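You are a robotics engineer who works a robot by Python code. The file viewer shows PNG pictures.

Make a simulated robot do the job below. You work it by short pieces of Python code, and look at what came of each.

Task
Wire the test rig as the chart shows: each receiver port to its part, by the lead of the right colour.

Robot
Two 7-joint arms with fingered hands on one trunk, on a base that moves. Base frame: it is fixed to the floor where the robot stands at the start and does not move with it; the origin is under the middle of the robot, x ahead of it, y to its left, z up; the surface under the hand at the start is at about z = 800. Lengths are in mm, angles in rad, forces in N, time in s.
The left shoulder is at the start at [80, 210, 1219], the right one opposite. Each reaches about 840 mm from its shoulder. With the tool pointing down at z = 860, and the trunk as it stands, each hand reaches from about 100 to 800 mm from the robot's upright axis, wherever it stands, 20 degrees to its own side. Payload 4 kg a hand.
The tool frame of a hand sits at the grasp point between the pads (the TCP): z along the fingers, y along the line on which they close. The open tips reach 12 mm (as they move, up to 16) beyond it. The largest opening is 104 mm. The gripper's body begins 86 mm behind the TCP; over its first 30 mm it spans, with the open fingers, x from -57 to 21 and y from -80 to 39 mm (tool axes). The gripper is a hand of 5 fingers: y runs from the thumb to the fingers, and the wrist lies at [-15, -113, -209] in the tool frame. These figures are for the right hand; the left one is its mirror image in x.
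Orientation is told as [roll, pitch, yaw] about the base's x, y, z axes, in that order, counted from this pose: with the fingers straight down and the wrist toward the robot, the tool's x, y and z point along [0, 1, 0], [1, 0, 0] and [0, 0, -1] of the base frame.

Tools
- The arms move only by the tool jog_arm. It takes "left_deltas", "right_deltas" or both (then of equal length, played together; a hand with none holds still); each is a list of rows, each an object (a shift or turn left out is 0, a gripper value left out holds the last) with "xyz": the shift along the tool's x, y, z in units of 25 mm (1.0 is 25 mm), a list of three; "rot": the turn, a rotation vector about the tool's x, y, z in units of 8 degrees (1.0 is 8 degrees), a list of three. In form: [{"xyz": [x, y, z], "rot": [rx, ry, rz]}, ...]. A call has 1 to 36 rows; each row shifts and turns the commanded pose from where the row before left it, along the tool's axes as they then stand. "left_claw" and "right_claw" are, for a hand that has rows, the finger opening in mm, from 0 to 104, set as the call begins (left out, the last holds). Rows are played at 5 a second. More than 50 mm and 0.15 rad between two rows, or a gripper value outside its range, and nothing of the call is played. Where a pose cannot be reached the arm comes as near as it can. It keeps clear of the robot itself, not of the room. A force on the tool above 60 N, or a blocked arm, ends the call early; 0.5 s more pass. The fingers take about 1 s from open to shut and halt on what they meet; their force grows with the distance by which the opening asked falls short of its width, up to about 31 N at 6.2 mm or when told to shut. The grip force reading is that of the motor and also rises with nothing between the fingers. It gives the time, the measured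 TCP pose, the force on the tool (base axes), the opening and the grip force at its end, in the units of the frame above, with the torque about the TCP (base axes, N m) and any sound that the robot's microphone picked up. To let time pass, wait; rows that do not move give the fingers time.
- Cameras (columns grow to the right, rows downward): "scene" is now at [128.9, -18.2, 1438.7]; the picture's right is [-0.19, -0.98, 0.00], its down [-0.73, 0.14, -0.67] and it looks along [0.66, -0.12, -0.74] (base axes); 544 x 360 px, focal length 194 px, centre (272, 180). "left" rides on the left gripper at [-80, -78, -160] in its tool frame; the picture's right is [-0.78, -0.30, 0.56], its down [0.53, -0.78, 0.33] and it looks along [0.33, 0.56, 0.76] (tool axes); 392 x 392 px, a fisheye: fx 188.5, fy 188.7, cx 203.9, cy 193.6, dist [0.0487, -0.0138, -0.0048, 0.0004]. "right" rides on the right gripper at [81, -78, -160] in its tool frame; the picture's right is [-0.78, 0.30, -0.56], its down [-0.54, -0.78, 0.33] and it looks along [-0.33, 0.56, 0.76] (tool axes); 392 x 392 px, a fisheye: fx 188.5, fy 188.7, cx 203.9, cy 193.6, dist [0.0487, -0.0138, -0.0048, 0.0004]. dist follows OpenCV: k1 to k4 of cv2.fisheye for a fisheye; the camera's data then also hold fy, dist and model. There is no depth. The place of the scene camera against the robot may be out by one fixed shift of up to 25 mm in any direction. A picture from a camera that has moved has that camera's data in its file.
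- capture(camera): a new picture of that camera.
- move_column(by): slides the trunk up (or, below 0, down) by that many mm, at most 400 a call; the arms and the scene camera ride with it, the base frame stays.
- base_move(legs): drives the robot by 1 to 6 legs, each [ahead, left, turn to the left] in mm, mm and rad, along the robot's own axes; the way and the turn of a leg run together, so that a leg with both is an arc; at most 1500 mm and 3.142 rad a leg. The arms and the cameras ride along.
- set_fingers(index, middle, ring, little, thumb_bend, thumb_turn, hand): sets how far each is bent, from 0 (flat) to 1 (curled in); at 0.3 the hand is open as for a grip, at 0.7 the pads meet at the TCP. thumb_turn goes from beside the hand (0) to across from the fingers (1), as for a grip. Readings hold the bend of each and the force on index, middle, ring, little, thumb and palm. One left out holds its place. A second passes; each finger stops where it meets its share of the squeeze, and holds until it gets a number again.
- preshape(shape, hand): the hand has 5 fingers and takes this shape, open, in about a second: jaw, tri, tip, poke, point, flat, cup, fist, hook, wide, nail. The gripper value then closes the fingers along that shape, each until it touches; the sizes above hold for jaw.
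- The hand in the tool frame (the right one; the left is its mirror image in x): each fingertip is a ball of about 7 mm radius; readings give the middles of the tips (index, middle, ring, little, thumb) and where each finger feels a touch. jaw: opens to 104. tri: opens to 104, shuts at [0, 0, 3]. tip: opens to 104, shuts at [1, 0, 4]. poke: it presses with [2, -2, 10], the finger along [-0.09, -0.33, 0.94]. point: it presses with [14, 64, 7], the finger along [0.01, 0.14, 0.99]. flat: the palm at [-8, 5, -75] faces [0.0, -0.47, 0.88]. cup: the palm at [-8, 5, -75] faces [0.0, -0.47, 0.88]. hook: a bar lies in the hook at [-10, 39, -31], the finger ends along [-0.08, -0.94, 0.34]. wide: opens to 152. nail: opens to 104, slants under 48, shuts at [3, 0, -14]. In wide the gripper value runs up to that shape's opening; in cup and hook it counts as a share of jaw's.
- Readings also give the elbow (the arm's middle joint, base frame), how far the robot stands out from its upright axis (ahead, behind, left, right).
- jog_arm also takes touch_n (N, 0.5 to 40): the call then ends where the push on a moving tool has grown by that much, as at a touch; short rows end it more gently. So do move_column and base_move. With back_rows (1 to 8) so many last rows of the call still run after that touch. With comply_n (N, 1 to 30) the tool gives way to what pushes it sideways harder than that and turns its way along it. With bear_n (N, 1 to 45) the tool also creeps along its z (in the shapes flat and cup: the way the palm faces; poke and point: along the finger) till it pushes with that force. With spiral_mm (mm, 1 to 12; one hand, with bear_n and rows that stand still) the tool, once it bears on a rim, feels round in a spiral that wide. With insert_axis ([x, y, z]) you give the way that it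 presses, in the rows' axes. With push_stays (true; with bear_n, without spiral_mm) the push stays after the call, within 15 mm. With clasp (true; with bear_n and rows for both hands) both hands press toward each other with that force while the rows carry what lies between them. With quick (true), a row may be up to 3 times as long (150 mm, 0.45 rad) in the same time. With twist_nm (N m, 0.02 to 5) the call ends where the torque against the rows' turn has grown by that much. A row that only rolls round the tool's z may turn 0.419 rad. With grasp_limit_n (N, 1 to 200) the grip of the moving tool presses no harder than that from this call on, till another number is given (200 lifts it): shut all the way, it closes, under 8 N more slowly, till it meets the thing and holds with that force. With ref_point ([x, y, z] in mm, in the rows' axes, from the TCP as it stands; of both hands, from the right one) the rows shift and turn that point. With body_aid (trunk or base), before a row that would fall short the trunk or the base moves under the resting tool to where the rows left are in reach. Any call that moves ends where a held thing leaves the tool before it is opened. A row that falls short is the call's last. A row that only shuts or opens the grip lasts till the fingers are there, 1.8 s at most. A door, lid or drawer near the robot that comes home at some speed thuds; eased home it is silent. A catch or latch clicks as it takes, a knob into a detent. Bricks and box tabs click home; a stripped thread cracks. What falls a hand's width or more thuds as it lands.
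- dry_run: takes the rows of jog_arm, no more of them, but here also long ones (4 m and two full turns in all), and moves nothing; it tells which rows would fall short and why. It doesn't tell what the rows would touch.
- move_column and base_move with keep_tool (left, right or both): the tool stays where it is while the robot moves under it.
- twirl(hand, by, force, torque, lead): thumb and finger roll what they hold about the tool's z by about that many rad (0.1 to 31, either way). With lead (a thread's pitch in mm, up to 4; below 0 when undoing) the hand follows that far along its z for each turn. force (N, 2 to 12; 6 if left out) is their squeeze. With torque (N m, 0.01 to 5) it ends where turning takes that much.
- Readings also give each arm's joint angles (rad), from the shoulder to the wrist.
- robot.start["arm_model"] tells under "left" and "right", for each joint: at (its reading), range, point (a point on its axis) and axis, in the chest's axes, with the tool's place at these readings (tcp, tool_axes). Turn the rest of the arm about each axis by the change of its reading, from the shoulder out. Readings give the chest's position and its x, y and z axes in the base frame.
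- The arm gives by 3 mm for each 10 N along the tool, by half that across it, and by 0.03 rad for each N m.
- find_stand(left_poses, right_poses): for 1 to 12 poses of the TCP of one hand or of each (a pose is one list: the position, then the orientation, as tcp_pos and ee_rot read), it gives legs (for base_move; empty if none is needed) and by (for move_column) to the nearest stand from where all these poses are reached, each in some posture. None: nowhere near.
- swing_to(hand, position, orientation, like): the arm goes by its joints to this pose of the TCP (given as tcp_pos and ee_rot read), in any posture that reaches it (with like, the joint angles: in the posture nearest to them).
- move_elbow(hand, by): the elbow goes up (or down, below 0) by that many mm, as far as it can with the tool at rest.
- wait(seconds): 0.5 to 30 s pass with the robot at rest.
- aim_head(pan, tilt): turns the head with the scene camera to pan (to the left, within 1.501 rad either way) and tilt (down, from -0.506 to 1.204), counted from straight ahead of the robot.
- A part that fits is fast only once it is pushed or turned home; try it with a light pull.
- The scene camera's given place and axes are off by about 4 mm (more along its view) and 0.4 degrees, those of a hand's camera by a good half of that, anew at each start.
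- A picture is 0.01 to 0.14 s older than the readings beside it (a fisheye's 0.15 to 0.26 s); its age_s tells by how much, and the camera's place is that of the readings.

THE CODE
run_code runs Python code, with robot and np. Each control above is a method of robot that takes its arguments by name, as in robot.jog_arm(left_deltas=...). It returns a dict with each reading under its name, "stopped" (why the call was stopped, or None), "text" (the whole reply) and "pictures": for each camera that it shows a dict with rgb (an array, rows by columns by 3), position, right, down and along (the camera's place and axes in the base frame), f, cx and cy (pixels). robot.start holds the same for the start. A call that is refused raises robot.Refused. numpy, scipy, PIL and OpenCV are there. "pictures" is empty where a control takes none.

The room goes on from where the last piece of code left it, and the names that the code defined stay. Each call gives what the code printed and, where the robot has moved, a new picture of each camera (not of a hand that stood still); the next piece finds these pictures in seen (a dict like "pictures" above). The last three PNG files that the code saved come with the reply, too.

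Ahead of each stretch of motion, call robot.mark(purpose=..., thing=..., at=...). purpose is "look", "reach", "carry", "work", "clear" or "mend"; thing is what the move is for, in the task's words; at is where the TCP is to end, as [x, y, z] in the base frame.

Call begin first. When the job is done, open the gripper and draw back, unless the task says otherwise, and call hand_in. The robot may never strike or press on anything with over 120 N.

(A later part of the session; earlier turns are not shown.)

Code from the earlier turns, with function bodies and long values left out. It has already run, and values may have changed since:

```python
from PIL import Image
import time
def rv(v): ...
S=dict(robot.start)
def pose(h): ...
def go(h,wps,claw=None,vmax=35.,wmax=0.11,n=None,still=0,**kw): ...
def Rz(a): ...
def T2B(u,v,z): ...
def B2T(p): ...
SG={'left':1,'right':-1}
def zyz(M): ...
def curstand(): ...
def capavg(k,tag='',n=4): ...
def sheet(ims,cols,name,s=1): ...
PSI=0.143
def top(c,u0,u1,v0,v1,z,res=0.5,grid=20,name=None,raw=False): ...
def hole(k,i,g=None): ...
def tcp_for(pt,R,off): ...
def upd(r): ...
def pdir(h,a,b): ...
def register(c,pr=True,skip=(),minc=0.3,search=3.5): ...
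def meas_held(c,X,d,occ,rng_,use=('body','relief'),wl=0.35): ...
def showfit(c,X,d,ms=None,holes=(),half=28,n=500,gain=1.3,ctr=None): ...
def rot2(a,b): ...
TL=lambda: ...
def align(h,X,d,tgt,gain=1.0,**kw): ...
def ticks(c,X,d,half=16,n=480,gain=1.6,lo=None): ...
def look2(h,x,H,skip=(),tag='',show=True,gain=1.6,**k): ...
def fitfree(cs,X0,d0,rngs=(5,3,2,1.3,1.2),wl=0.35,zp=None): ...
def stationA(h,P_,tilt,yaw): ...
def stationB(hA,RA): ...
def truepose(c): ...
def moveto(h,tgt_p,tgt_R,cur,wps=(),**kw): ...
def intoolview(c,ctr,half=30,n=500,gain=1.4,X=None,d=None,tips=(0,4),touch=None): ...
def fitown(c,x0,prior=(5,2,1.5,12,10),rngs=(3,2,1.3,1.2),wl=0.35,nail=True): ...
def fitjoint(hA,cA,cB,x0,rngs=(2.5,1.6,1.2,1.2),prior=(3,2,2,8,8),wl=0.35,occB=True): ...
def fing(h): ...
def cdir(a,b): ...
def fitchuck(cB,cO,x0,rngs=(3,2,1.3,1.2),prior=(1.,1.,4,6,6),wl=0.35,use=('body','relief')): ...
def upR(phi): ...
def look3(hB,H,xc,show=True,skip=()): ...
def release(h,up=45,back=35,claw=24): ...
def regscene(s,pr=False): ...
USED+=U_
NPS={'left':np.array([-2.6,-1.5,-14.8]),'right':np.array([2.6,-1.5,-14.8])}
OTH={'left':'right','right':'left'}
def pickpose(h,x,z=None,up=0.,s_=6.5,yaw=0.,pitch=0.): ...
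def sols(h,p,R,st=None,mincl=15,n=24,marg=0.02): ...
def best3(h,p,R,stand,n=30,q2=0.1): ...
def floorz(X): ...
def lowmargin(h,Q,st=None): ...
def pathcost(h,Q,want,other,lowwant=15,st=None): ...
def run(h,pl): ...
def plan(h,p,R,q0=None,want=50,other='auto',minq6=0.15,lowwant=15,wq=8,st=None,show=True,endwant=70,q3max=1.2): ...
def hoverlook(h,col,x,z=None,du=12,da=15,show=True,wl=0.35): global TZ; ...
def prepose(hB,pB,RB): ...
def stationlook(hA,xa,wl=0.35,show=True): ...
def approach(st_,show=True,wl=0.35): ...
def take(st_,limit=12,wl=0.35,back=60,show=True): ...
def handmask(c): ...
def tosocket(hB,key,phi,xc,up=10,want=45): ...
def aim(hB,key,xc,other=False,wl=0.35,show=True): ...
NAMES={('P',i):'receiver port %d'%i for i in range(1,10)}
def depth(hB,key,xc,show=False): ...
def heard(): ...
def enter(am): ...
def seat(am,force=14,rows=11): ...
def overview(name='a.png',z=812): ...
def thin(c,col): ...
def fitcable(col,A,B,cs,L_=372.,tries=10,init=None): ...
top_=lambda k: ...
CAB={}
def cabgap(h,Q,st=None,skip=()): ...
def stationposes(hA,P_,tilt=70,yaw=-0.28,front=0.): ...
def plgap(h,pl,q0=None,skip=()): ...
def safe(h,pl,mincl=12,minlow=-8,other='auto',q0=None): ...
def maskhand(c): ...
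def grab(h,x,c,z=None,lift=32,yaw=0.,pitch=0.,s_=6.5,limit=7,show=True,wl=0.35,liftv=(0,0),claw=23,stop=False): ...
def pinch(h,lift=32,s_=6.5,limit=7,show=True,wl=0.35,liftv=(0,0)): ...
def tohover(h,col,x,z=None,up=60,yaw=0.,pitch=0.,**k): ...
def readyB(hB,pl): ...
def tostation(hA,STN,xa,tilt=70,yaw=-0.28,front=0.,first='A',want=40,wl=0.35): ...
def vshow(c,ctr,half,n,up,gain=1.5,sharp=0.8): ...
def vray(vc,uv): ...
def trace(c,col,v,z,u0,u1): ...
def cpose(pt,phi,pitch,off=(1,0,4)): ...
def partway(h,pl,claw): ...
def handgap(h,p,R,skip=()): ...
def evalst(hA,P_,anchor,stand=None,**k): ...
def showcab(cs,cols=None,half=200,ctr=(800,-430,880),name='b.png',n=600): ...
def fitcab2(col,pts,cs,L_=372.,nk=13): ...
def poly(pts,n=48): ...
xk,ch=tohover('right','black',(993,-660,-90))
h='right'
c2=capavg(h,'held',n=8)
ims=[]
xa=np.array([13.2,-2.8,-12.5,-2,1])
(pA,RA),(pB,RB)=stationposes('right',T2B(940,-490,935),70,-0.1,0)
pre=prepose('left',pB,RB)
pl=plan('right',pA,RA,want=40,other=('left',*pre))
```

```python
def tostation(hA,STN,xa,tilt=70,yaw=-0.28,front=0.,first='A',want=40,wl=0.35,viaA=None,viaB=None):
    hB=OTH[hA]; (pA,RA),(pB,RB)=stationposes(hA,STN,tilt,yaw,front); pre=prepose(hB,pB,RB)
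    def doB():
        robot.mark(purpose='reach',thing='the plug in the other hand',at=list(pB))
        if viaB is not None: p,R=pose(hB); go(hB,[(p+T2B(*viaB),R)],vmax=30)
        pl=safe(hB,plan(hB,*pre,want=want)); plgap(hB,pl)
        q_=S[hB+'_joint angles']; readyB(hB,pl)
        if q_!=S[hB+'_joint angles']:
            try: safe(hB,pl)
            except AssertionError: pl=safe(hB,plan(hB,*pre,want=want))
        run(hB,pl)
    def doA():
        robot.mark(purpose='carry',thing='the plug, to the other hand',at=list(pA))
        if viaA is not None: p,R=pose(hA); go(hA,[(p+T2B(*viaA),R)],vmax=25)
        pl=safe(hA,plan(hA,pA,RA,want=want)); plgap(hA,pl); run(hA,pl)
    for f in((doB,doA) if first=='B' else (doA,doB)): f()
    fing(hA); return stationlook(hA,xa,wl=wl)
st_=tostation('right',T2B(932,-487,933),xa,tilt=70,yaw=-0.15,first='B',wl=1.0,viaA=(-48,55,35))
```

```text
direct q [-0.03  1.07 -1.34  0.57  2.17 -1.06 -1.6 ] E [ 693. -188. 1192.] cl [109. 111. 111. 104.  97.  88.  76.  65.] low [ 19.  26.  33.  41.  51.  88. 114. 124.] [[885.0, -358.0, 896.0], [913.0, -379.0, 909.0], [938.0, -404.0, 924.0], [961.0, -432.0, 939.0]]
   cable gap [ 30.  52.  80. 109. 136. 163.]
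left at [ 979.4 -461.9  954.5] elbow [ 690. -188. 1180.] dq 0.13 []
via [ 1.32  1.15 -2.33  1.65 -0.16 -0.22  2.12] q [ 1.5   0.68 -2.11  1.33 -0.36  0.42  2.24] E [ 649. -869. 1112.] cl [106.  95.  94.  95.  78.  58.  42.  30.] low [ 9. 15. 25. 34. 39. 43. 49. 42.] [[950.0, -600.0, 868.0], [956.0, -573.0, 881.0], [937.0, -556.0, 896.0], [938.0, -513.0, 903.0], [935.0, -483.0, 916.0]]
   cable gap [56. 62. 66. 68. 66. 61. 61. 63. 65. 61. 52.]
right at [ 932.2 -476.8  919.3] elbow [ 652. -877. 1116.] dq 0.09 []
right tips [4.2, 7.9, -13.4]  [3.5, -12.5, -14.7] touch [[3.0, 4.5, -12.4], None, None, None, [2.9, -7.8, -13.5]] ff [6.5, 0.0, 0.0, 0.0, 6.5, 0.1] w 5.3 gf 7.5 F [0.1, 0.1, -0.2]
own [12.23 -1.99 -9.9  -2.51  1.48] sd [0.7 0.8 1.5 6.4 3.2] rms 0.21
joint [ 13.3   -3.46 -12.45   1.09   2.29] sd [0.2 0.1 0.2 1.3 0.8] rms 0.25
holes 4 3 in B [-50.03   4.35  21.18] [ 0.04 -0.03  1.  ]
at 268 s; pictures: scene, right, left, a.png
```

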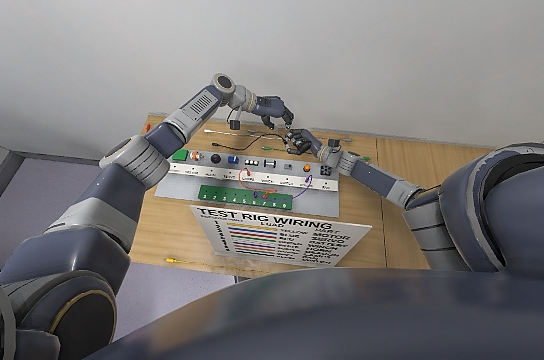

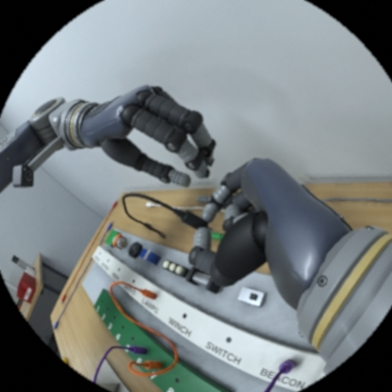

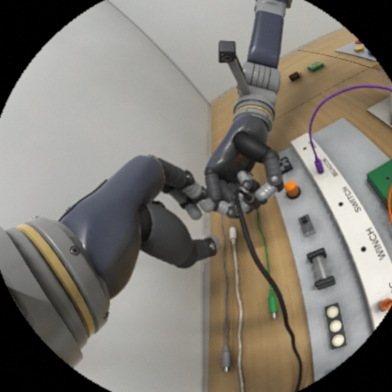

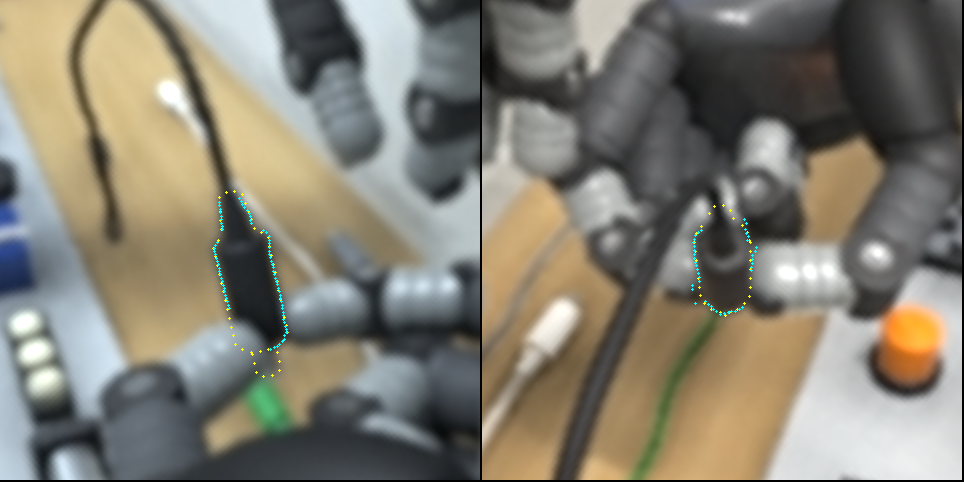

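```python
st_=approach(st_,wl=1.0); top(capavg('scene'),880,1100,-560,-120,807,0.5,20,'b.png');
```

```text
joint [ 13.25  -3.03 -12.44   1.04  -3.86] sd [0.2 0.2 0.2 0.9 1.1] rms 0.28
in B [ 0.4   2.59 10.74] [-0.11  0.    0.99] ffA [6.6, 0.0, 0.1, 0.0, 6.5, 0.1] ffB [0.1, 0.0, 0.1, 0.1, 0.0, 0.0] elbow [ 651. -155. 1159.]
at 270 s; pictures: scene, left, a.png, b.png
```

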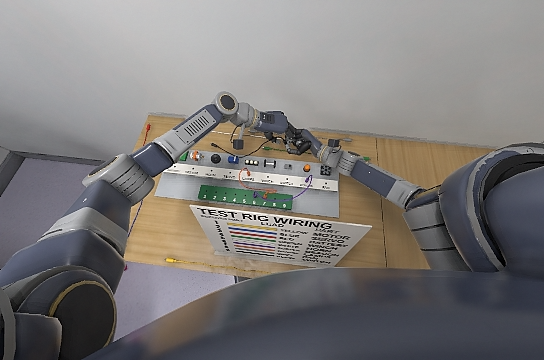

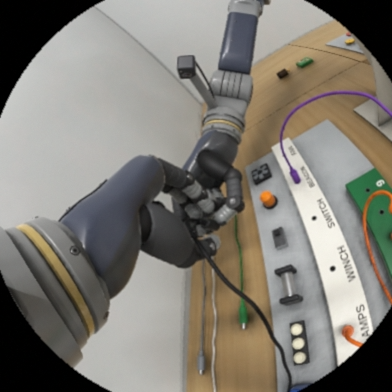

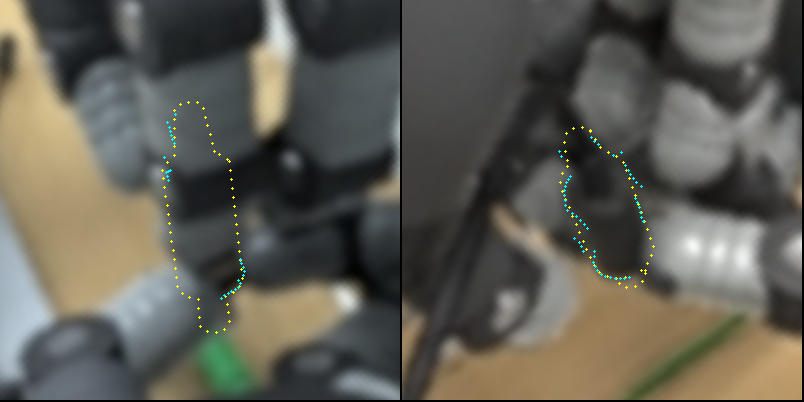

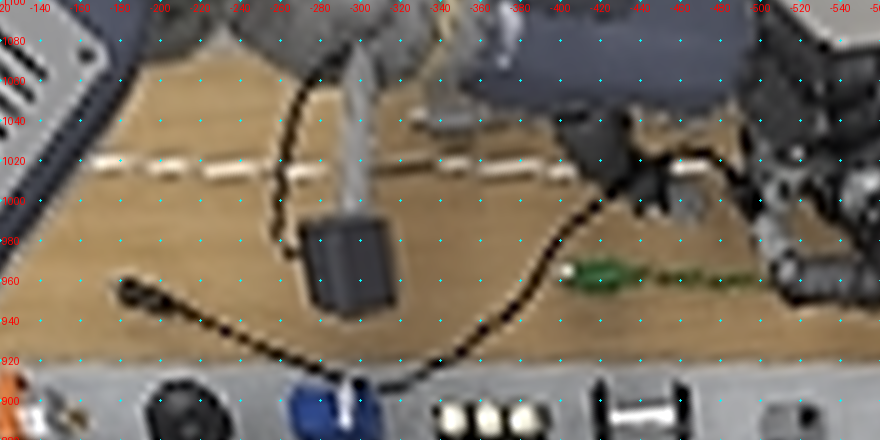

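```python
st_['dB']=np.array([0,0,1.]); st_['inB']=np.array([0.3,2.3,10.7]); xc=take(st_,wl=1.0,back=135)
print(B2T(pose('right')[0]),B2T(S['right_elbow']))
s=capavg('scene'); regscene(s); top(s,880,1100,-560,-120,807,0.5,20,'a.png');
```

```text
err [0.3 0.5 0.2]
left tips [-9.8, 8.3, 5.6] [9.6, 1.0, 1.5] [-0.1, -10.0, 2.8] touch [[-6.9, 5.4, 3.5], [4.5, 2.3, 1.6], None, None, [-1.0, -4.7, 1.4]] ff [7.7, 3.0, 0.1, 0.0, 8.5, 0.0] w 0.4 gf 10.5 F [-0.02, -0.61, 0.75]
left tips [-9.9, 8.0, 5.8] [8.3, -3.6, 0.9] [0.1, -8.1, 2.6] touch [[-7.4, 6.5, 4.2], [3.4, -1.1, 3.3], None, None, [0.0, -3.8, 4.6]] ff [13.4, 12.5, 0.1, 0.1, 11.6, 0.0] w 0.3 gf 12.2 F [-0.1, -0.7, 0.9]
chuck [-0.79  2.07 12.69  3.98 -0.5 ] sd [0.2 0.2 0.3 1.3 1.4] rms 0.23 tip in tool [ 0.6   1.9  32.65]
[ 942.8  -607.16  950.2 ] [ 629.67 -932.25 1173.2 ]
at 277 s; pictures: scene, right, left, b.png, a.png
```

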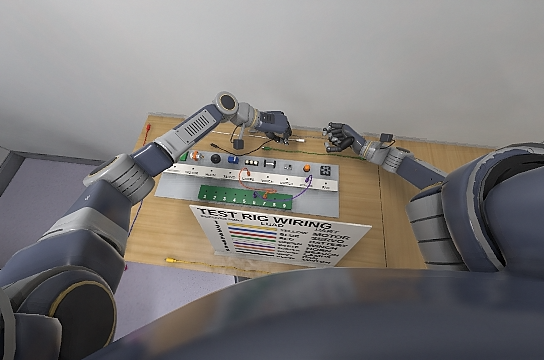

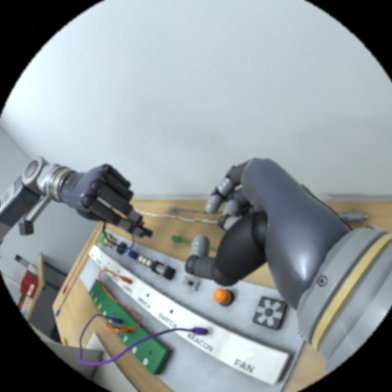

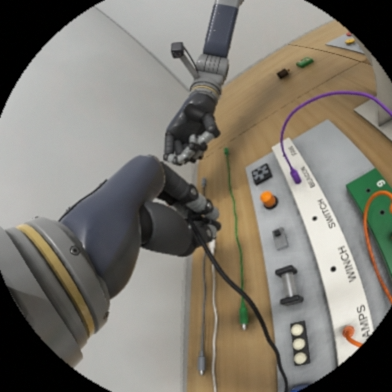

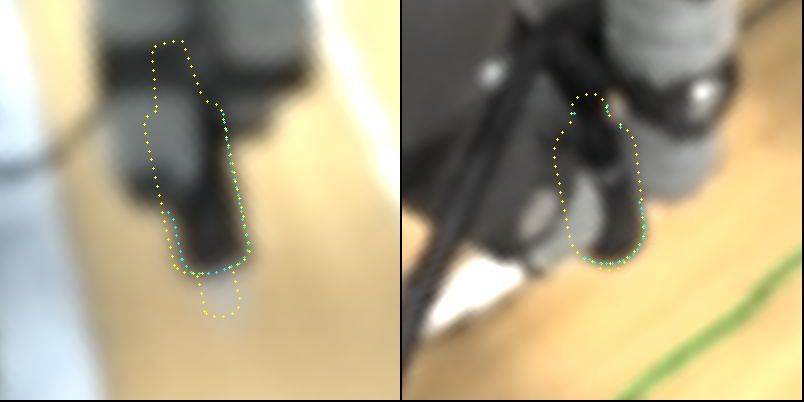

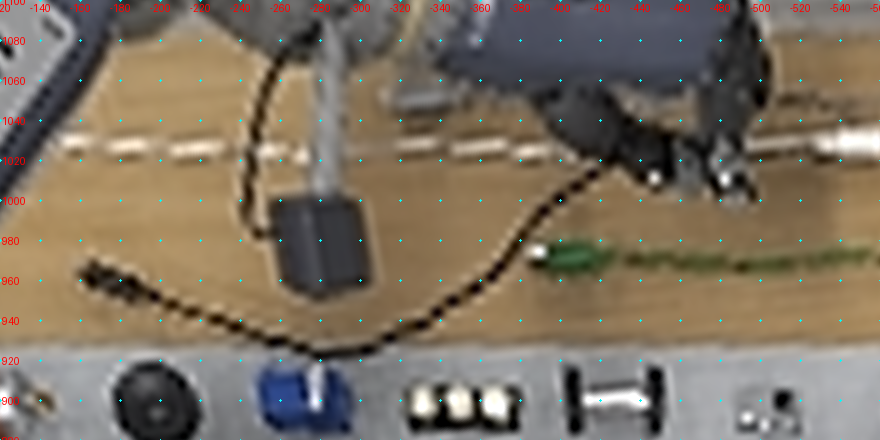

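```python
hB='left'; key=('S',7); tipc=xc[:3]+TL()*cdir(*xc[3:]); Rf=upR(-130); H=hole(*key)
robot.mark(purpose='carry',thing='the black plug to '+NAMES[key],at=list(tcp_for(H,Rf,tipc)))
Rv=upR(-92); Rv=rv(Rv[:,0]*np.radians(-14))@Rv; print(B2T(Rv[:,2]))
pl1=safe(hB,plan(hB,T2B(958,-540,925),Rv,want=25),mincl=10); plgap(hB,pl1)
pl2=plan(hB,tcp_for(H+[0,0,10],Rf,tipc),Rf,q0=pl1[-1][2],want=35); plgap(hB,pl2,q0=pl1[-1][2])
```

```text
[-0.01 -0.24 -0.97]
direct q [-0.37  1.1  -1.25  0.28  2.1  -1.13 -1.69] E [ 715. -274. 1199.] cl [72. 67. 63. 61. 60. 53. 42. 30.] low [70. 63. 62. 69. 77. 84. 91. 96.] [[933.0, -480.0, 939.0], [943.0, -491.0, 930.0], [951.0, -504.0, 925.0], [956.0, -520.0, 924.0]]
   cable gap [126. 133. 136. 134. 132. 130.]
direct q [-0.26  1.08 -1.66  0.65  2.01 -1.25 -1.88] E [ 712. -244. 1199.] cl [30. 35. 35. 41. 39. 47. 65. 72.] low [96. 66. 38. 31. 23. 15.  6. -2.] [[944.0, -537.0, 919.0], [920.0, -532.0, 908.0], [894.0, -525.0, 895.0], [866.0, -515.0, 881.0]]
   cable gap [130. 106.  80.  51.  34.  38.]
at 277 s; pictures: none, as the robot has not moved
```

```python
run(hB,pl1); run(hB,safe(hB,pl2)); fing(hB); am=aim(hB,key,xc,other=True,wl=1.0)
s=capavg('scene'); regscene(s); top(s,880,1100,-560,-120,807,0.5,20,'b.png');
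```

```text
left at [ 959.6 -540.2  923.7] elbow [ 713. -269. 1193.] dq 0.07 []
left at [ 834.4 -501.   866.9] elbow [ 713. -235. 1199.] dq 0.05 []
left tips [-9.9, 8.0, 5.8] [8.3, -3.6, 0.9] [0.1, -8.1, 2.6] touch [[-7.0, 5.3, 4.2], [3.8, -0.7, 3.1], None, None, [0.7, -4.3, 3.9]] ff [13.3, 12.1, 0.0, 0.0, 11.7, 0.0] w 0.3 gf 12.4 F [0.0, 0.0, 0.1]
left holes ['S6', 'P8', 'P9'] err [0.06 0.15 0.07] shift [ 1.5  0.8 -1. ] [-0.6  1.4  0.4]
chuck [-1.03  1.48 12.59  3.51 -1.59] sd [0.4 0.4 0.5 2.5 2.5] rms 0.28 tip in tool [ 0.2   0.92 32.54]
tip-hole: kept [-2.29  1.31  8.8 ] refit [-1.96  2.31  8.9 ] axis [ 0.06 -0.02 -1.  ] hole seen off [-1.03 -2.87  0.  ] 0.83
at 281 s; pictures: scene, left, a.png, b.png
```

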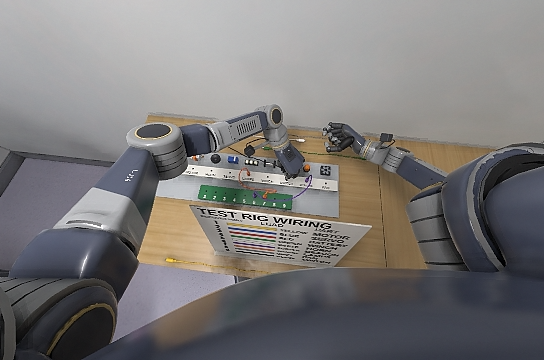

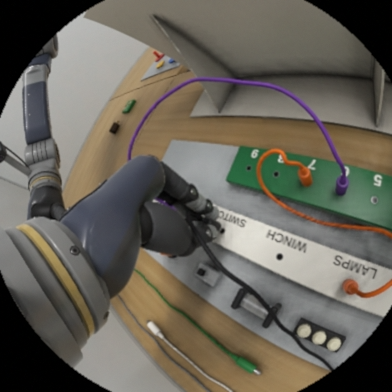

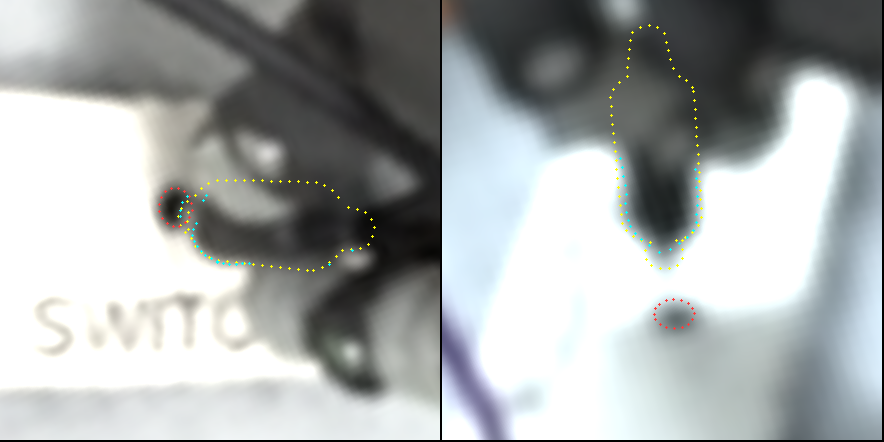

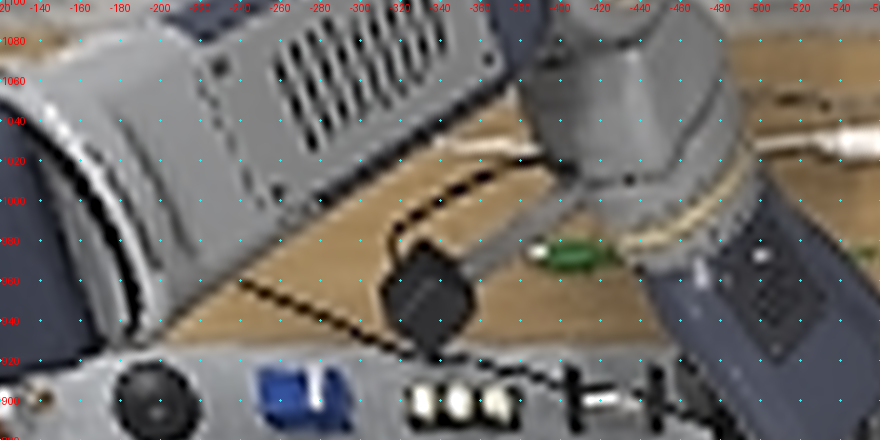

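```python
am['xc']=(xc+am['xc'])/2; t=enter(am)
if t[2]<-1.5: ok,t=seat(am)
fing('left')
```

```text
tip-hole [ 0.86 -0.44 -2.95] holes 3 F [-0.9, -0.1, 0.6] ff [13.3, 11.6, 0.0, 0.0, 12.0, 0.1] [] | stopped in row 6 (left hand): the force on the tool changed by as much as was asked; the commanded pose now lies on the row's line, as far along as the tool got
tip-hole [ 1.4  -1.52 -9.18] holes 3 F [-0.33, 1.17, 10.79] ff [14.2, 14.1, 0.0, 0.1, 15.5, 0.0] ['heard: snap'] | None
left tips [-9.9, 8.0, 5.8] [9.3, -5.2, 0.1] [0.1, -9.6, 3.8] touch [[-7.2, 6.0, 5.4], [3.9, -0.8, 2.3], None, None, [1.1, -5.3, 4.7]] ff [14.2, 14.1, 0.0, 0.1, 15.5, 0.0] w 0.3 gf 11.7 F [-0.33, 1.17, 10.79]
at 286 s; pictures: scene, left
```

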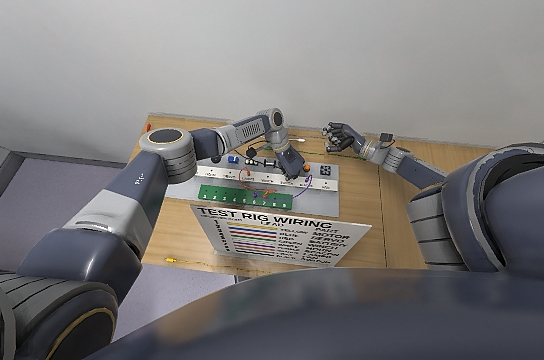

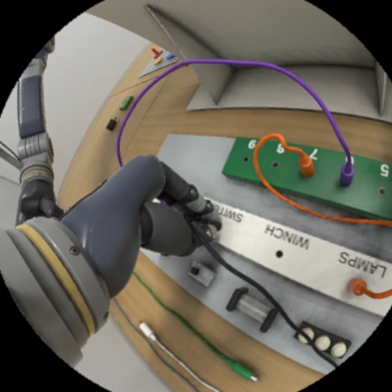

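```python
USED.append(('S',7)); release('left',up=55,back=30); s=overview('a.png')
cL=capavg('left'); register(cL); cR=capavg('right'); register(cR,pr=False)
Image.fromarray(np.vstack([top(c_,880,1100,-560,-120,807,0.5,20) for c_ in(cL,cR)])).save('b.png')
for yaw in(0,-15): print(yaw); sols('left',*pickpose('left',(968,-205,66),yaw=yaw))
```

```text
left holes ['S6', 'P8', 'P9'] err [0.15 0.09 0.1 ] shift [2.1 0.3 0.8] [-0.4  0.9  0.6]
0
    [ 0.29  1.1  -2.25  0.59  2.72 -0.31 -1.15] cl 80 E [ 663. -113. 1213.]
    [ 0.33  1.03 -2.02  0.59  2.29 -0.36 -0.96] cl 80 E [ 645. -108. 1192.]
    [ 0.36  0.96 -1.78  0.59  1.94 -0.42 -0.86] cl 80 E [ 628. -110. 1170.]
    [ 0.37  0.89 -1.54  0.59  1.66 -0.5  -0.82] cl 80 E [ 613. -119. 1148.]
    [ 0.35  0.81 -1.28  0.59  1.41 -0.57 -0.83] cl 77 E [ 602. -134. 1127.]
    [ 0.31  0.74 -0.99  0.59  1.19 -0.65 -0.86] cl 57 E [ 595. -155. 1110.]
    [ 0.23  0.69 -0.68  0.59  0.98 -0.71 -0.92] cl 36 E [ 593. -179. 1096.]
-15
    [ 0.23  1.02 -1.97  0.36  2.58 -0.63 -1.46] cl 80 E [ 658. -129. 1188.]
    [ 0.25  0.97 -1.72  0.36  2.27 -0.66 -1.4 ] cl 80 E [ 647. -131. 1172.]
    [ 0.25  0.93 -1.47  0.36  1.98 -0.7  -1.36] cl 80 E [ 637. -136. 1156.]
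    [ 0.24  0.88 -1.2   0.36  1.71 -0.74 -1.34] cl 69 E [ 630. -146. 1142.]
    [ 0.21  0.84 -0.92  0.36  1.45 -0.79 -1.34] cl 53 E [ 626. -160. 1129.]
    [ 0.16  0.81 -0.63  0.36  1.21 -0.84 -1.35] cl 37 E [ 625. -177. 1119.]
    [ 0.1   0.78 -0.33  0.36  0.97 -0.88 -1.38] cl 20 E [ 627. -195. 1113.]
at 289 s; pictures: scene, left, a.png, b.png
```

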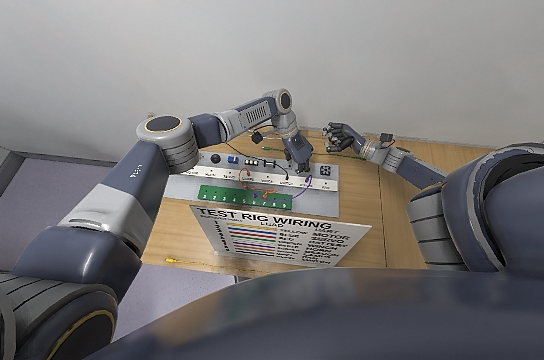

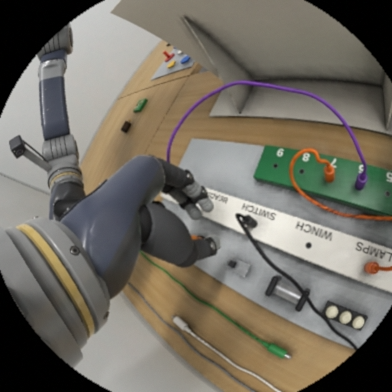

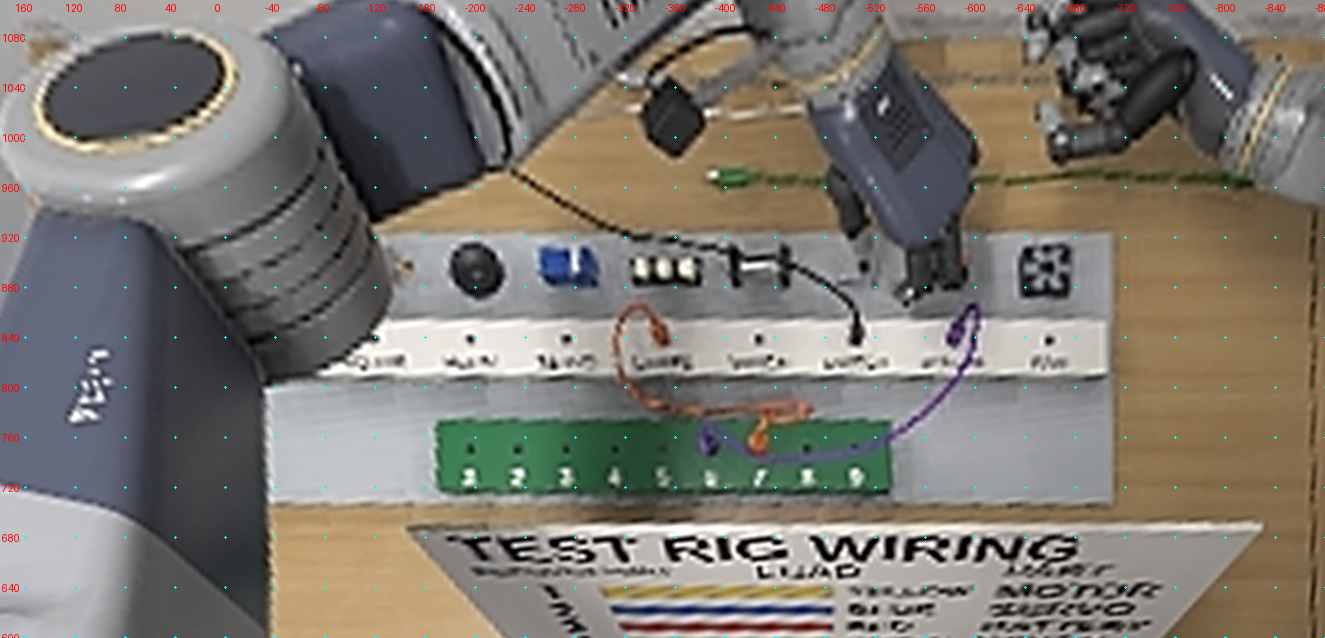

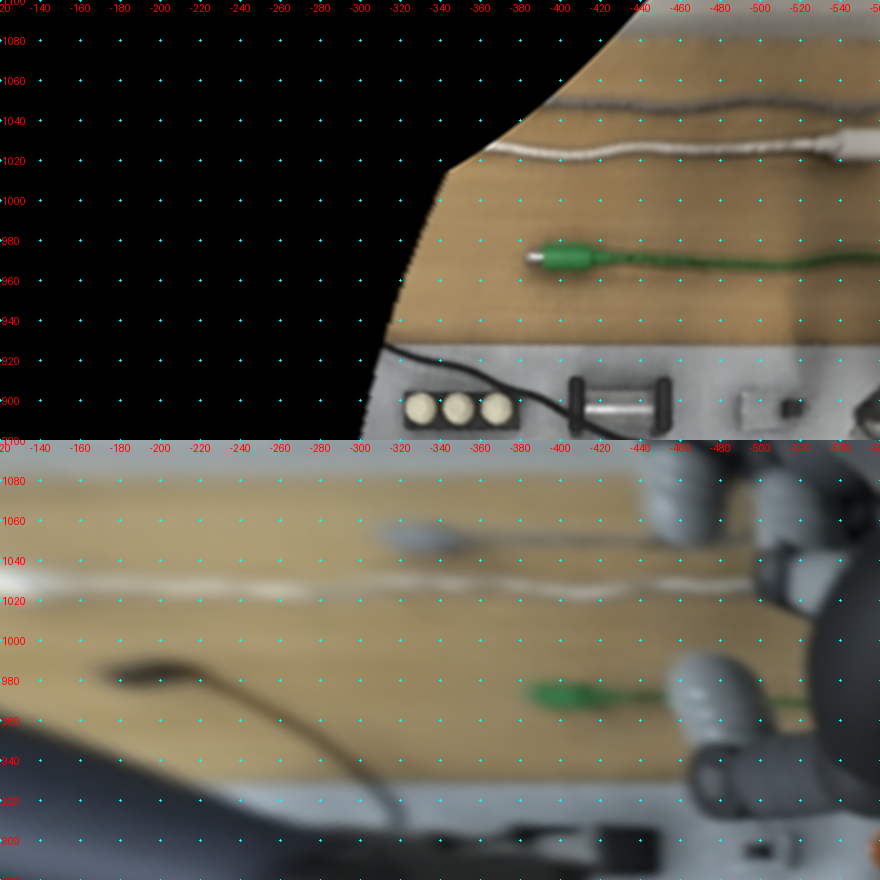

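```python
CAB['black']=poly([('S',7),(843,-497,888),(880,-455,865),(905,-390,835),(925,-320,812),(975,-228,804)])
def tohover(h,col,x,z=None,up=60,yaw=0.,pitch=0.,via=None,want=50,**k):
    robot.mark(purpose='reach',thing='a plug of the %s lead'%col,at=list(pickpose(h,x,z)[0]))
    if via is not None: p,R=pose(h); go(h,[(p+T2B(*via),R)],vmax=30)
    pl=safe(h,plan(h,*pickpose(h,x,z,up=up,yaw=yaw,pitch=pitch),want=want)); plgap(h,pl); run(h,pl)
    if S[h+'_shape']!='nail': upd(robot.preshape(shape='nail',hand=h))
    return hoverlook(h,col,x,z,**k)
x0=(983,-192,95); pl=plan('left',*pickpose('left',x0,up=60,yaw=-5)); plgap('left',pl)
```

```text
via [ 0.01  1.36 -2.09  1.12  1.19 -0.87 -0.41] q [ 0.46  1.13 -1.95  0.94  0.98 -0.43  0.61] E [ 629.  -77. 1217.] cl [ 59.  88. 119. 117.  96.  75.  68.  64.] low [32. 18. 16. 29. 40. 35. 25. 21.] [[873.0, -488.0, 897.0], [918.0, -391.0, 896.0], [941.0, -316.0, 902.0], [963.0, -265.0, 875.0], [981.0, -205.0, 858.0]]
   cable gap [18.  6. 19. 36. 54. 68. 68. 66. 56. 54. 64.]
at 289 s; pictures: none, as the robot has not moved
```

```python
xk,ch=tohover('left','black',x0,yaw=-5,via=(15,10,22),du=18,da=20,wl=1.0)
```

```text
via [ 0.1   1.24 -1.86  0.83  1.69 -0.93 -0.65] q [ 0.45  1.13 -1.95  0.94  0.98 -0.43  0.61] E [ 629.  -77. 1217.] cl [62. 78. 82. 91. 79. 69. 68. 64.] low [54. 38. 26. 23. 16. 21. 22. 21.] [[885.0, -482.0, 917.0], [918.0, -396.0, 901.0], [937.0, -318.0, 888.0], [963.0, -246.0, 865.0], [982.0, -194.0, 855.0]]
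   cable gap [39. 27. 35. 45. 53. 60. 60. 53. 48. 57. 64.]
left at [ 983.6 -181.6  852.7] elbow [ 624.  -75. 1213.] dq 0.03 []
black search [ 981.5 -193.5  100. ] 0.58 fit [ 982.57 -192.42  100.27] 0.26
at 295 s; pictures: scene, left, a.png
```

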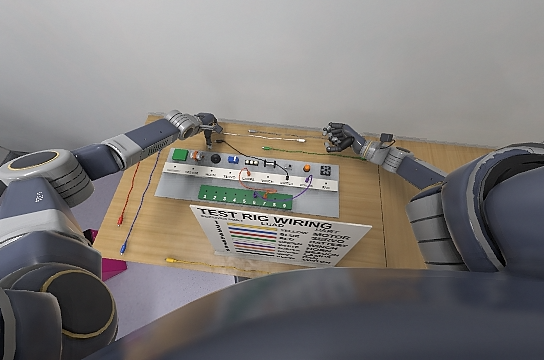

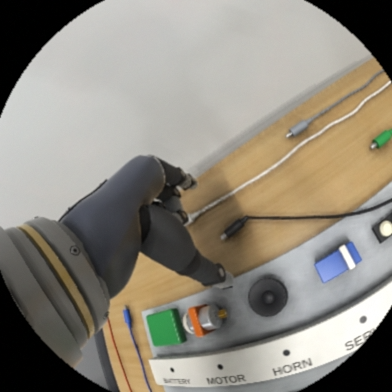

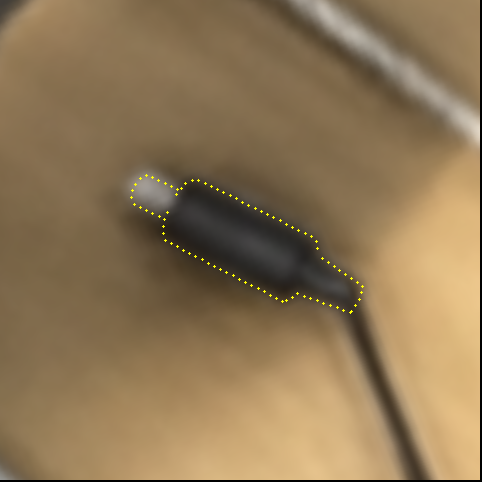

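```python
xa=grab('left',xk,ch,yaw=-2,s_=5.5,wl=1.0,liftv=(-3,-10),lift=40); print(xa,B2T(S['left_elbow']))
for P_ in [(900,-400,940),(920,-420,940),(900,-450,945),(870,-430,950)]:
    for yaw in(-0.28,-0.1): evalst('left',P_,top_(('S',7)),tilt=70,yaw=yaw)
for phi in(90,110,135,150,165):
    R=upR(phi); p=tcp_for(hole('P',9),R,np.array([0,2,30.])); print(phi,'cl %.0f'%best3('right',p,R,curstand()),'gap %.0f'%handgap('right',p,R,skip=['black']))
```

```text
down [1001.01 -186.73  806.73  964.48 -191.33  807.76] [3.4, 0.0, 0.0, 0.1, 0.4, 0.1] [0.16, -0.17, 1.47]
shut [5.7, 0.0, 0.0, 0.0, 4.2, 0.1] 9.7
left tips [-2.8, 9.8, -14.3]  [-1.6, -11.7, -15.4] touch [[-3.5, 4.9, -13.7], None, None, None, [-1.6, -7.3, -13.9]] ff [5.2, 0.0, 0.1, 0.0, 5.1, 0.0] w 8.4 gf 7.4 F [0.1, -0.4, -0.4]
own [ -7.26  -0.81 -12.19  -0.71   0.3 ] sd [0.8 0.8 1.5 4.9 2.8] rms 0.11
[ -7.26  -0.81 -12.19  -0.71   0.3 ] [ 618.94  -91.04 1177.4 ]
(900, -400, 940) {'tilt': 70, 'yaw': -0.28} clA 61 clB 168 125 gapA 47 gapB 73 96 need 251 wallB 90
(900, -400, 940) {'tilt': 70, 'yaw': -0.1} clA 61 clB 137 89 gapA 39 gapB 75 102 need 247 wallB 91
(920, -420, 940) {'tilt': 70, 'yaw': -0.28} clA 61 clB 141 105 gapA 61 gapB 74 109 need 245 wallB 84
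(920, -420, 940) {'tilt': 70, 'yaw': -0.1} clA 61 clB 117 69 gapA 49 gapB 76 114 need 242 wallB 79
(900, -450, 945) {'tilt': 70, 'yaw': -0.28} clA 66 clB 147 125 gapA 47 gapB 63 101 need 233 wallB 95
(900, -450, 945) {'tilt': 70, 'yaw': -0.1} clA 66 clB 137 89 gapA 38 gapB 65 105 need 231 wallB 96
(870, -430, 950) {'tilt': 70, 'yaw': -0.28} clA 71 clB 153 152 gapA 33 gapB 64 84 need 242 wallB 100
(870, -430, 950) {'tilt': 70, 'yaw': -0.1} clA 71 clB 160 119 gapA 25 gapB 64 89 need 239 wallB 100
90 cl 74 gap -16
110 cl 122 gap -5
135 cl 141 gap 9
150 cl 141 gap 6
165 cl 141 gap 3
at 303 s; pictures: scene, left, b.png
```

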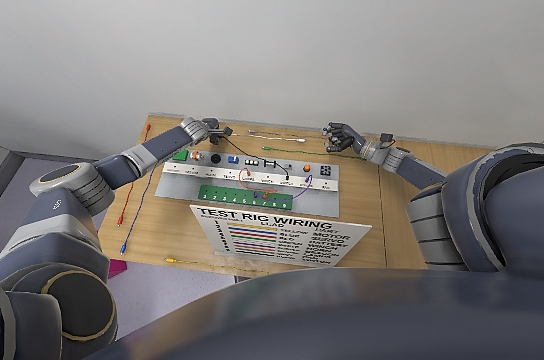

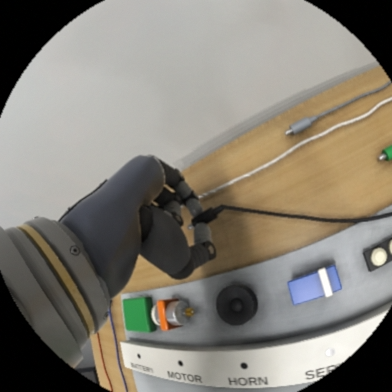

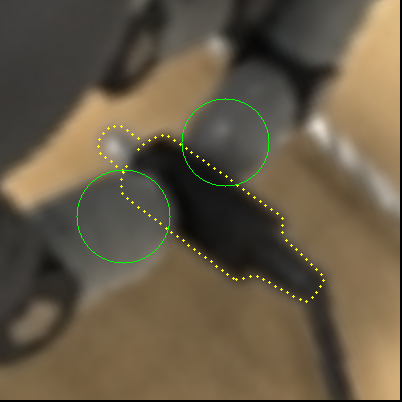

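```python
CAB.pop('black'); STN=T2B(915,-345,935)
(pA,RA),(pB,RB)=stationposes('left',STN,70,-0.2,0)
robot.mark(purpose='carry',thing='the black plug, to the other hand',at=list(pA)); pl=safe('left',plan('left',pA,RA,want=40)); plgap('left',pl); run('left',pl); fing('left')
time.sleep(0.3); s=overview('a.png'); cR=capavg('right'); register(cR,pr=False); cL=capavg('left'); register(cL,pr=False); showcab([cL,cR],['x'],ctr=(880,-420,900))
```

```text
via [ 0.42  0.95 -1.39  0.84  1.29 -0.81  0.23] q [ 0.36  0.62 -0.88  0.66  1.96 -1.17 -0.57] E [ 565. -167. 1088.] cl [73. 71. 71. 70. 80. 82. 67. 54.] low [-7.  4. 18. 40. 44. 30. 41. 33.] [[977.0, -196.0, 840.0], [975.0, -213.0, 854.0], [977.0, -244.0, 883.0], [942.0, -307.0, 884.0], [920.0, -349.0, 911.0]]
   cable gap [110. 128. 145. 148. 144. 140. 114.  91.  73.  60.  54.]
left at [ 914.8 -356.5  921.8] elbow [ 561. -172. 1082.] dq 0.05 []
left tips [-2.8, 9.8, -14.3]  [-1.6, -11.7, -15.4] touch [[-2.8, 4.9, -13.9], None, None, None, [-2.2, -7.1, -14.1]] ff [5.1, 0.0, 0.1, 0.0, 5.1, 0.0] w 8.4 gf 7.2 F [-0.6, -0.5, -1.0]
at 306 s; pictures: scene, left, a.png, b.png
```

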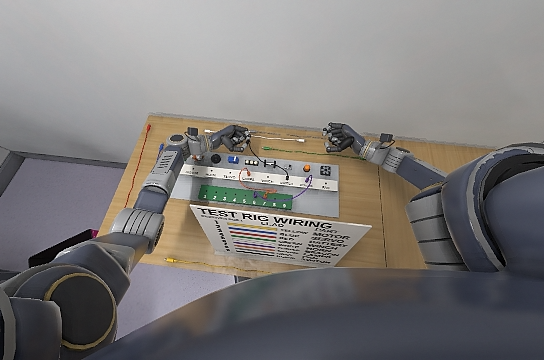

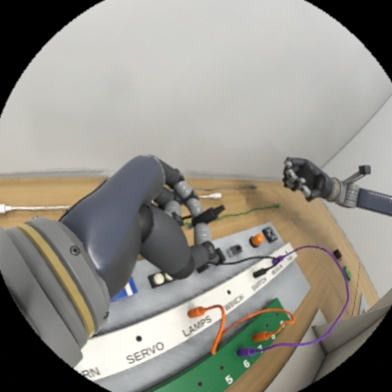

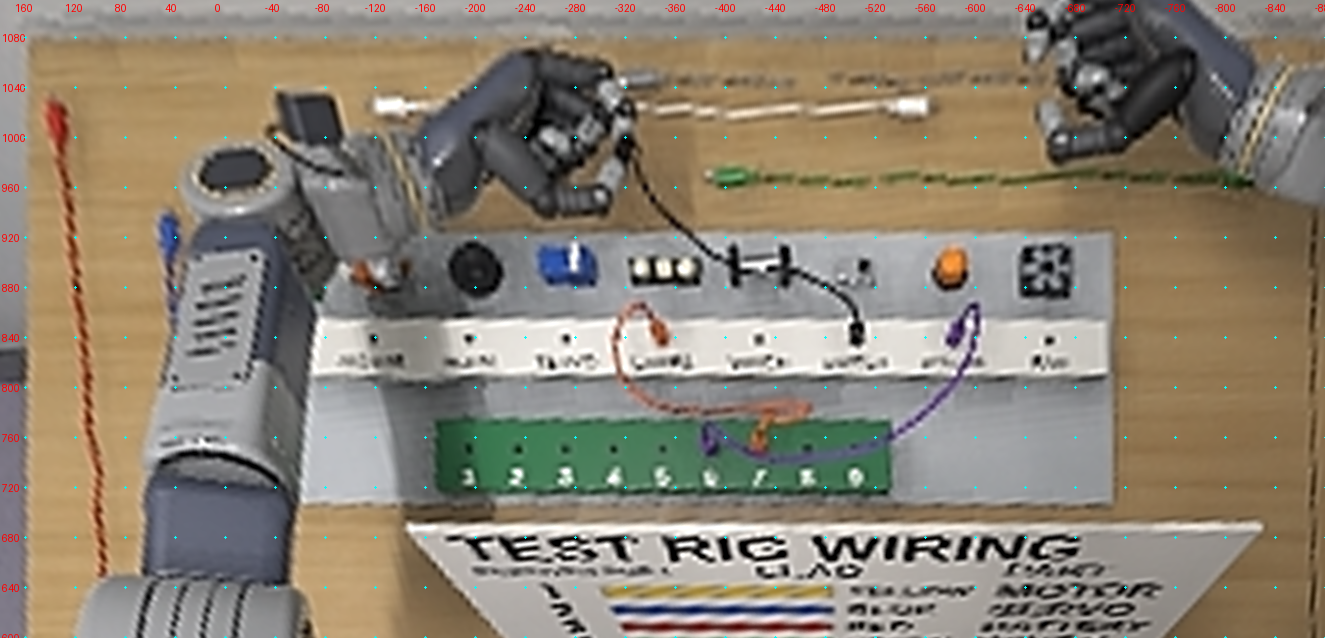

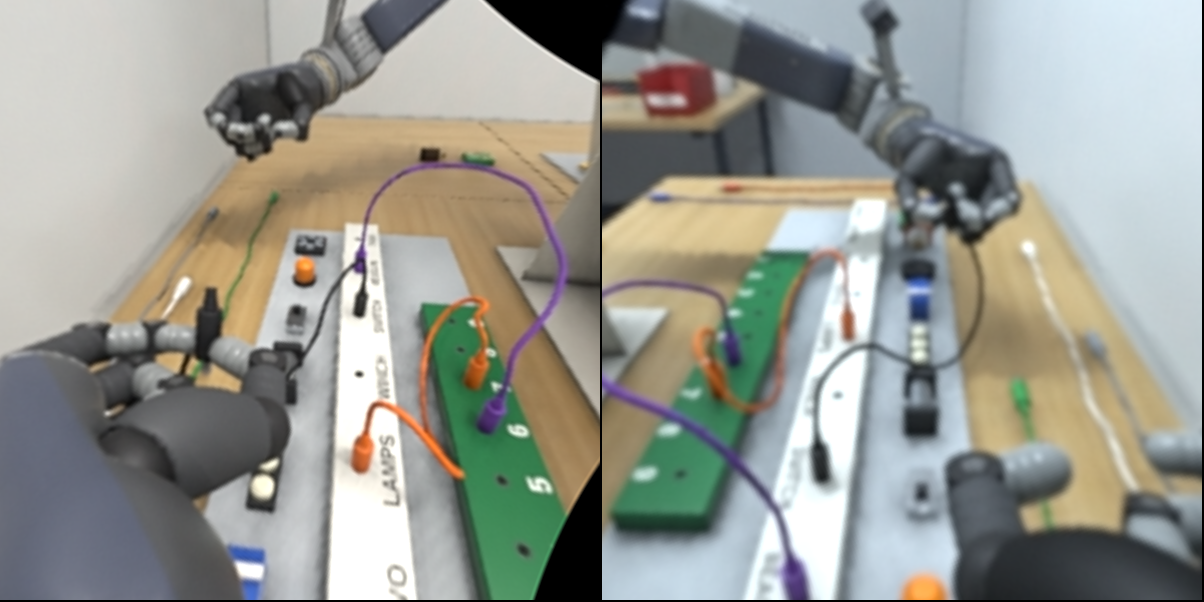

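```python
cL=capavg('left',n=8); register(cL,pr=False); cR=capavg('right',n=8); register(cR,pr=False); p,R=truepose(cL); X=p+R@xa[:3]
sheet([vshow(cL,X,45,600,(0,0,1),2.0,0.5)[0],vshow(cR,X,60,600,(0,0,1),2.4,0.6)[0],vshow(s,X,70,600,tuple(Rz(PSI)[:,0]),1.8,0.0)[0]],3,'a.png')
```

```text
at 306 s; pictures: a.png
```

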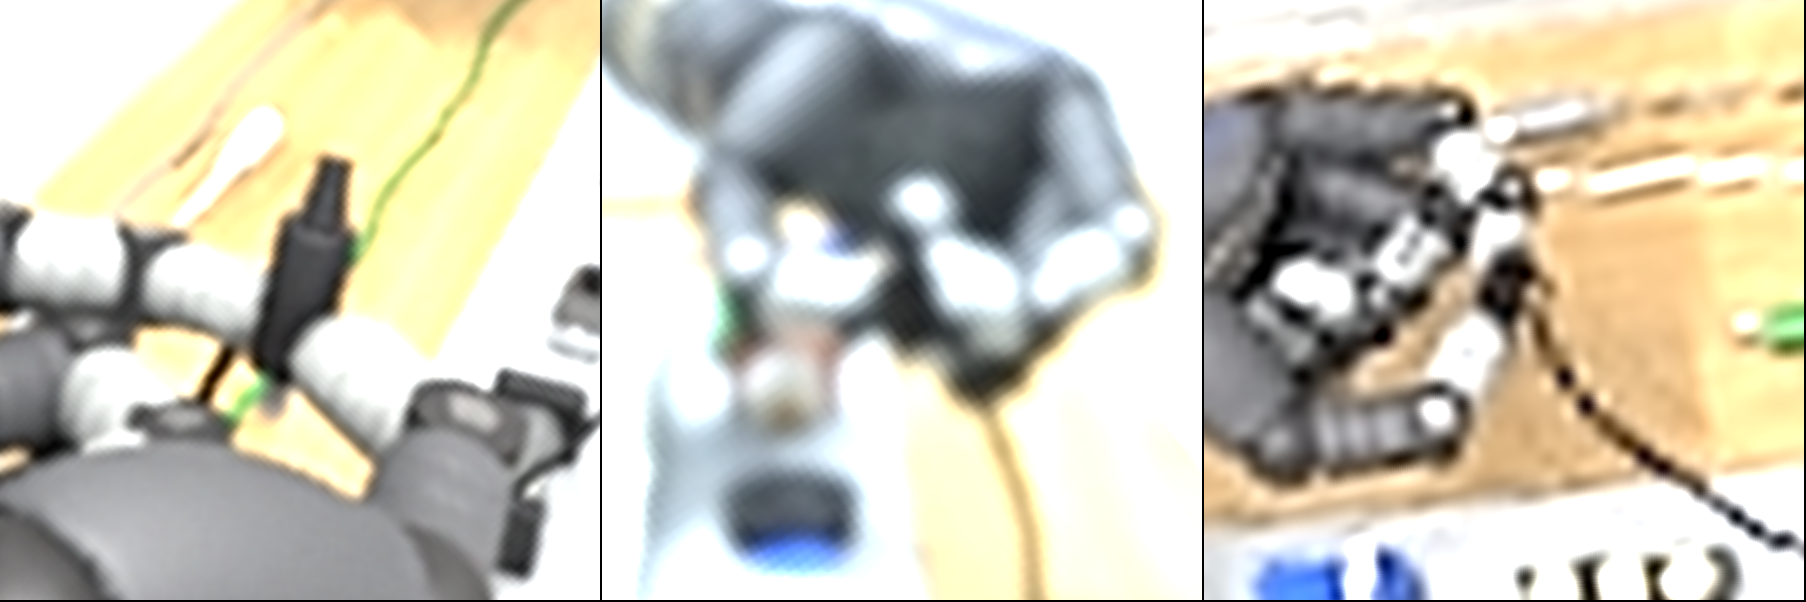

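```python
def bringB(hA,pB,RB,want=40,via=None):
    hB=OTH[hA]; pre=prepose(hB,pB,RB); robot.mark(purpose='reach',thing='the plug in the other hand',at=list(pB))
    if via is not None: p,R=pose(hB); go(hB,[(p+T2B(*via),R)],vmax=30)
    pl=safe(hB,plan(hB,*pre,want=want)); plgap(hB,pl)
    q_=S[hB+'_joint angles']; readyB(hB,pl)
    if q_!=S[hB+'_joint angles']:
        try: safe(hB,pl)
        except AssertionError: pl=safe(hB,plan(hB,*pre,want=want))
    run(hB,pl)
bringB('left',pB,RB); st_=stationlook('left',xa,wl=1.0)
```

```text
direct q [ 0.7   1.25 -2.04  1.37 -0.69  0.2   1.9 ] E [ 851. -800. 1255.] cl [103.  98.  86.  76.  69.  66.  58.  31.] low [ 89.  77.  70.  69.  69.  87. 109. 127.] [[942.0, -580.0, 942.0], [949.0, -541.0, 930.0], [957.0, -495.0, 928.0], [964.0, -439.0, 937.0]]
   cable gap [ 96.  87.  94. 117. 139. 140.]
right at [ 959.6 -371.7  955.7] elbow [ 855. -802. 1258.] dq 0.03 []
own [ -7.46  -1.1  -12.32  -1.77   0.24] sd [0.6 0.6 1.  5.2 3. ] rms 0.13
joint [ -7.82  -1.28 -12.74  -2.23   0.26] sd [0.2 0.1 0.1 0.9 0.6] rms 0.21
holes 5 6 in B [49.04  6.78 27.47] [-0.01  0.04  1.  ]
at 310 s; pictures: scene, right, a.png
```

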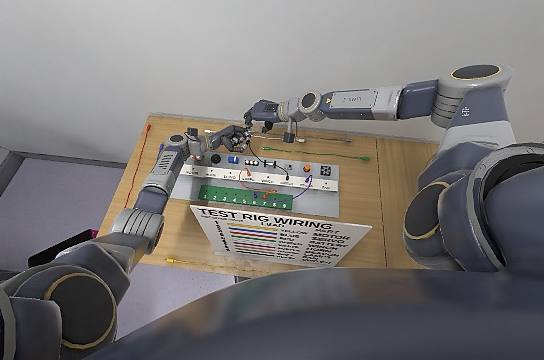

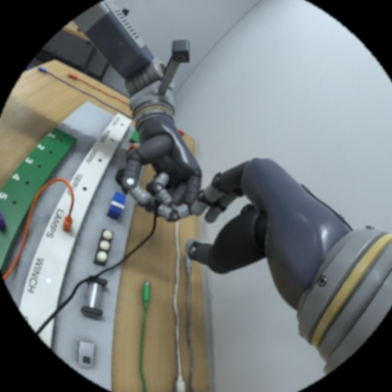

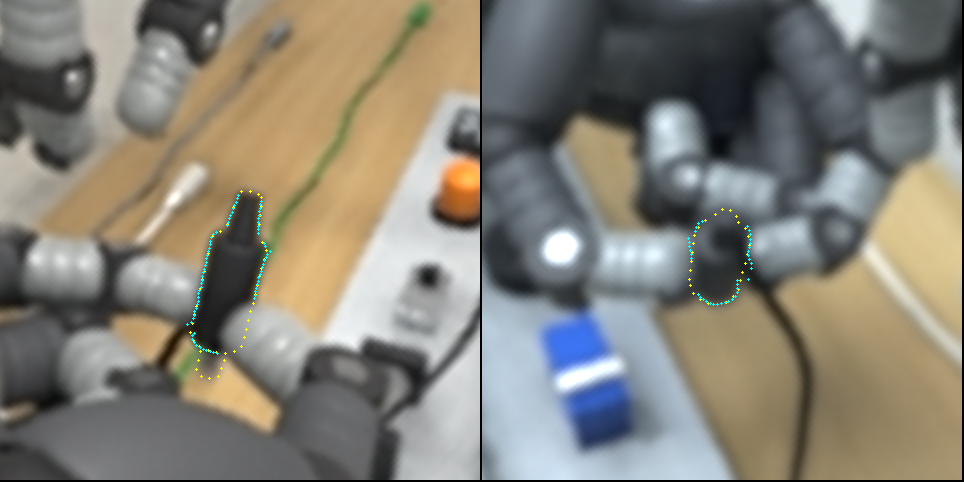

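```python
st_=approach(st_,wl=1.0)
```

```text
joint [ -8.29  -1.45 -13.22  -3.71   1.63] sd [0.2 0.2 0.2 0.9 0.9] rms 0.36
in B [ 0.04  2.15 10.77] [-0.02  0.02  1.  ] ffA [5.1, 0.0, 0.1, 0.0, 4.9, 0.1] ffB [0.0, 0.0, 0.0, 0.0, 0.1, 0.0] elbow [ 849. -799. 1239.]
at 312 s; pictures: scene, right, a.png
```

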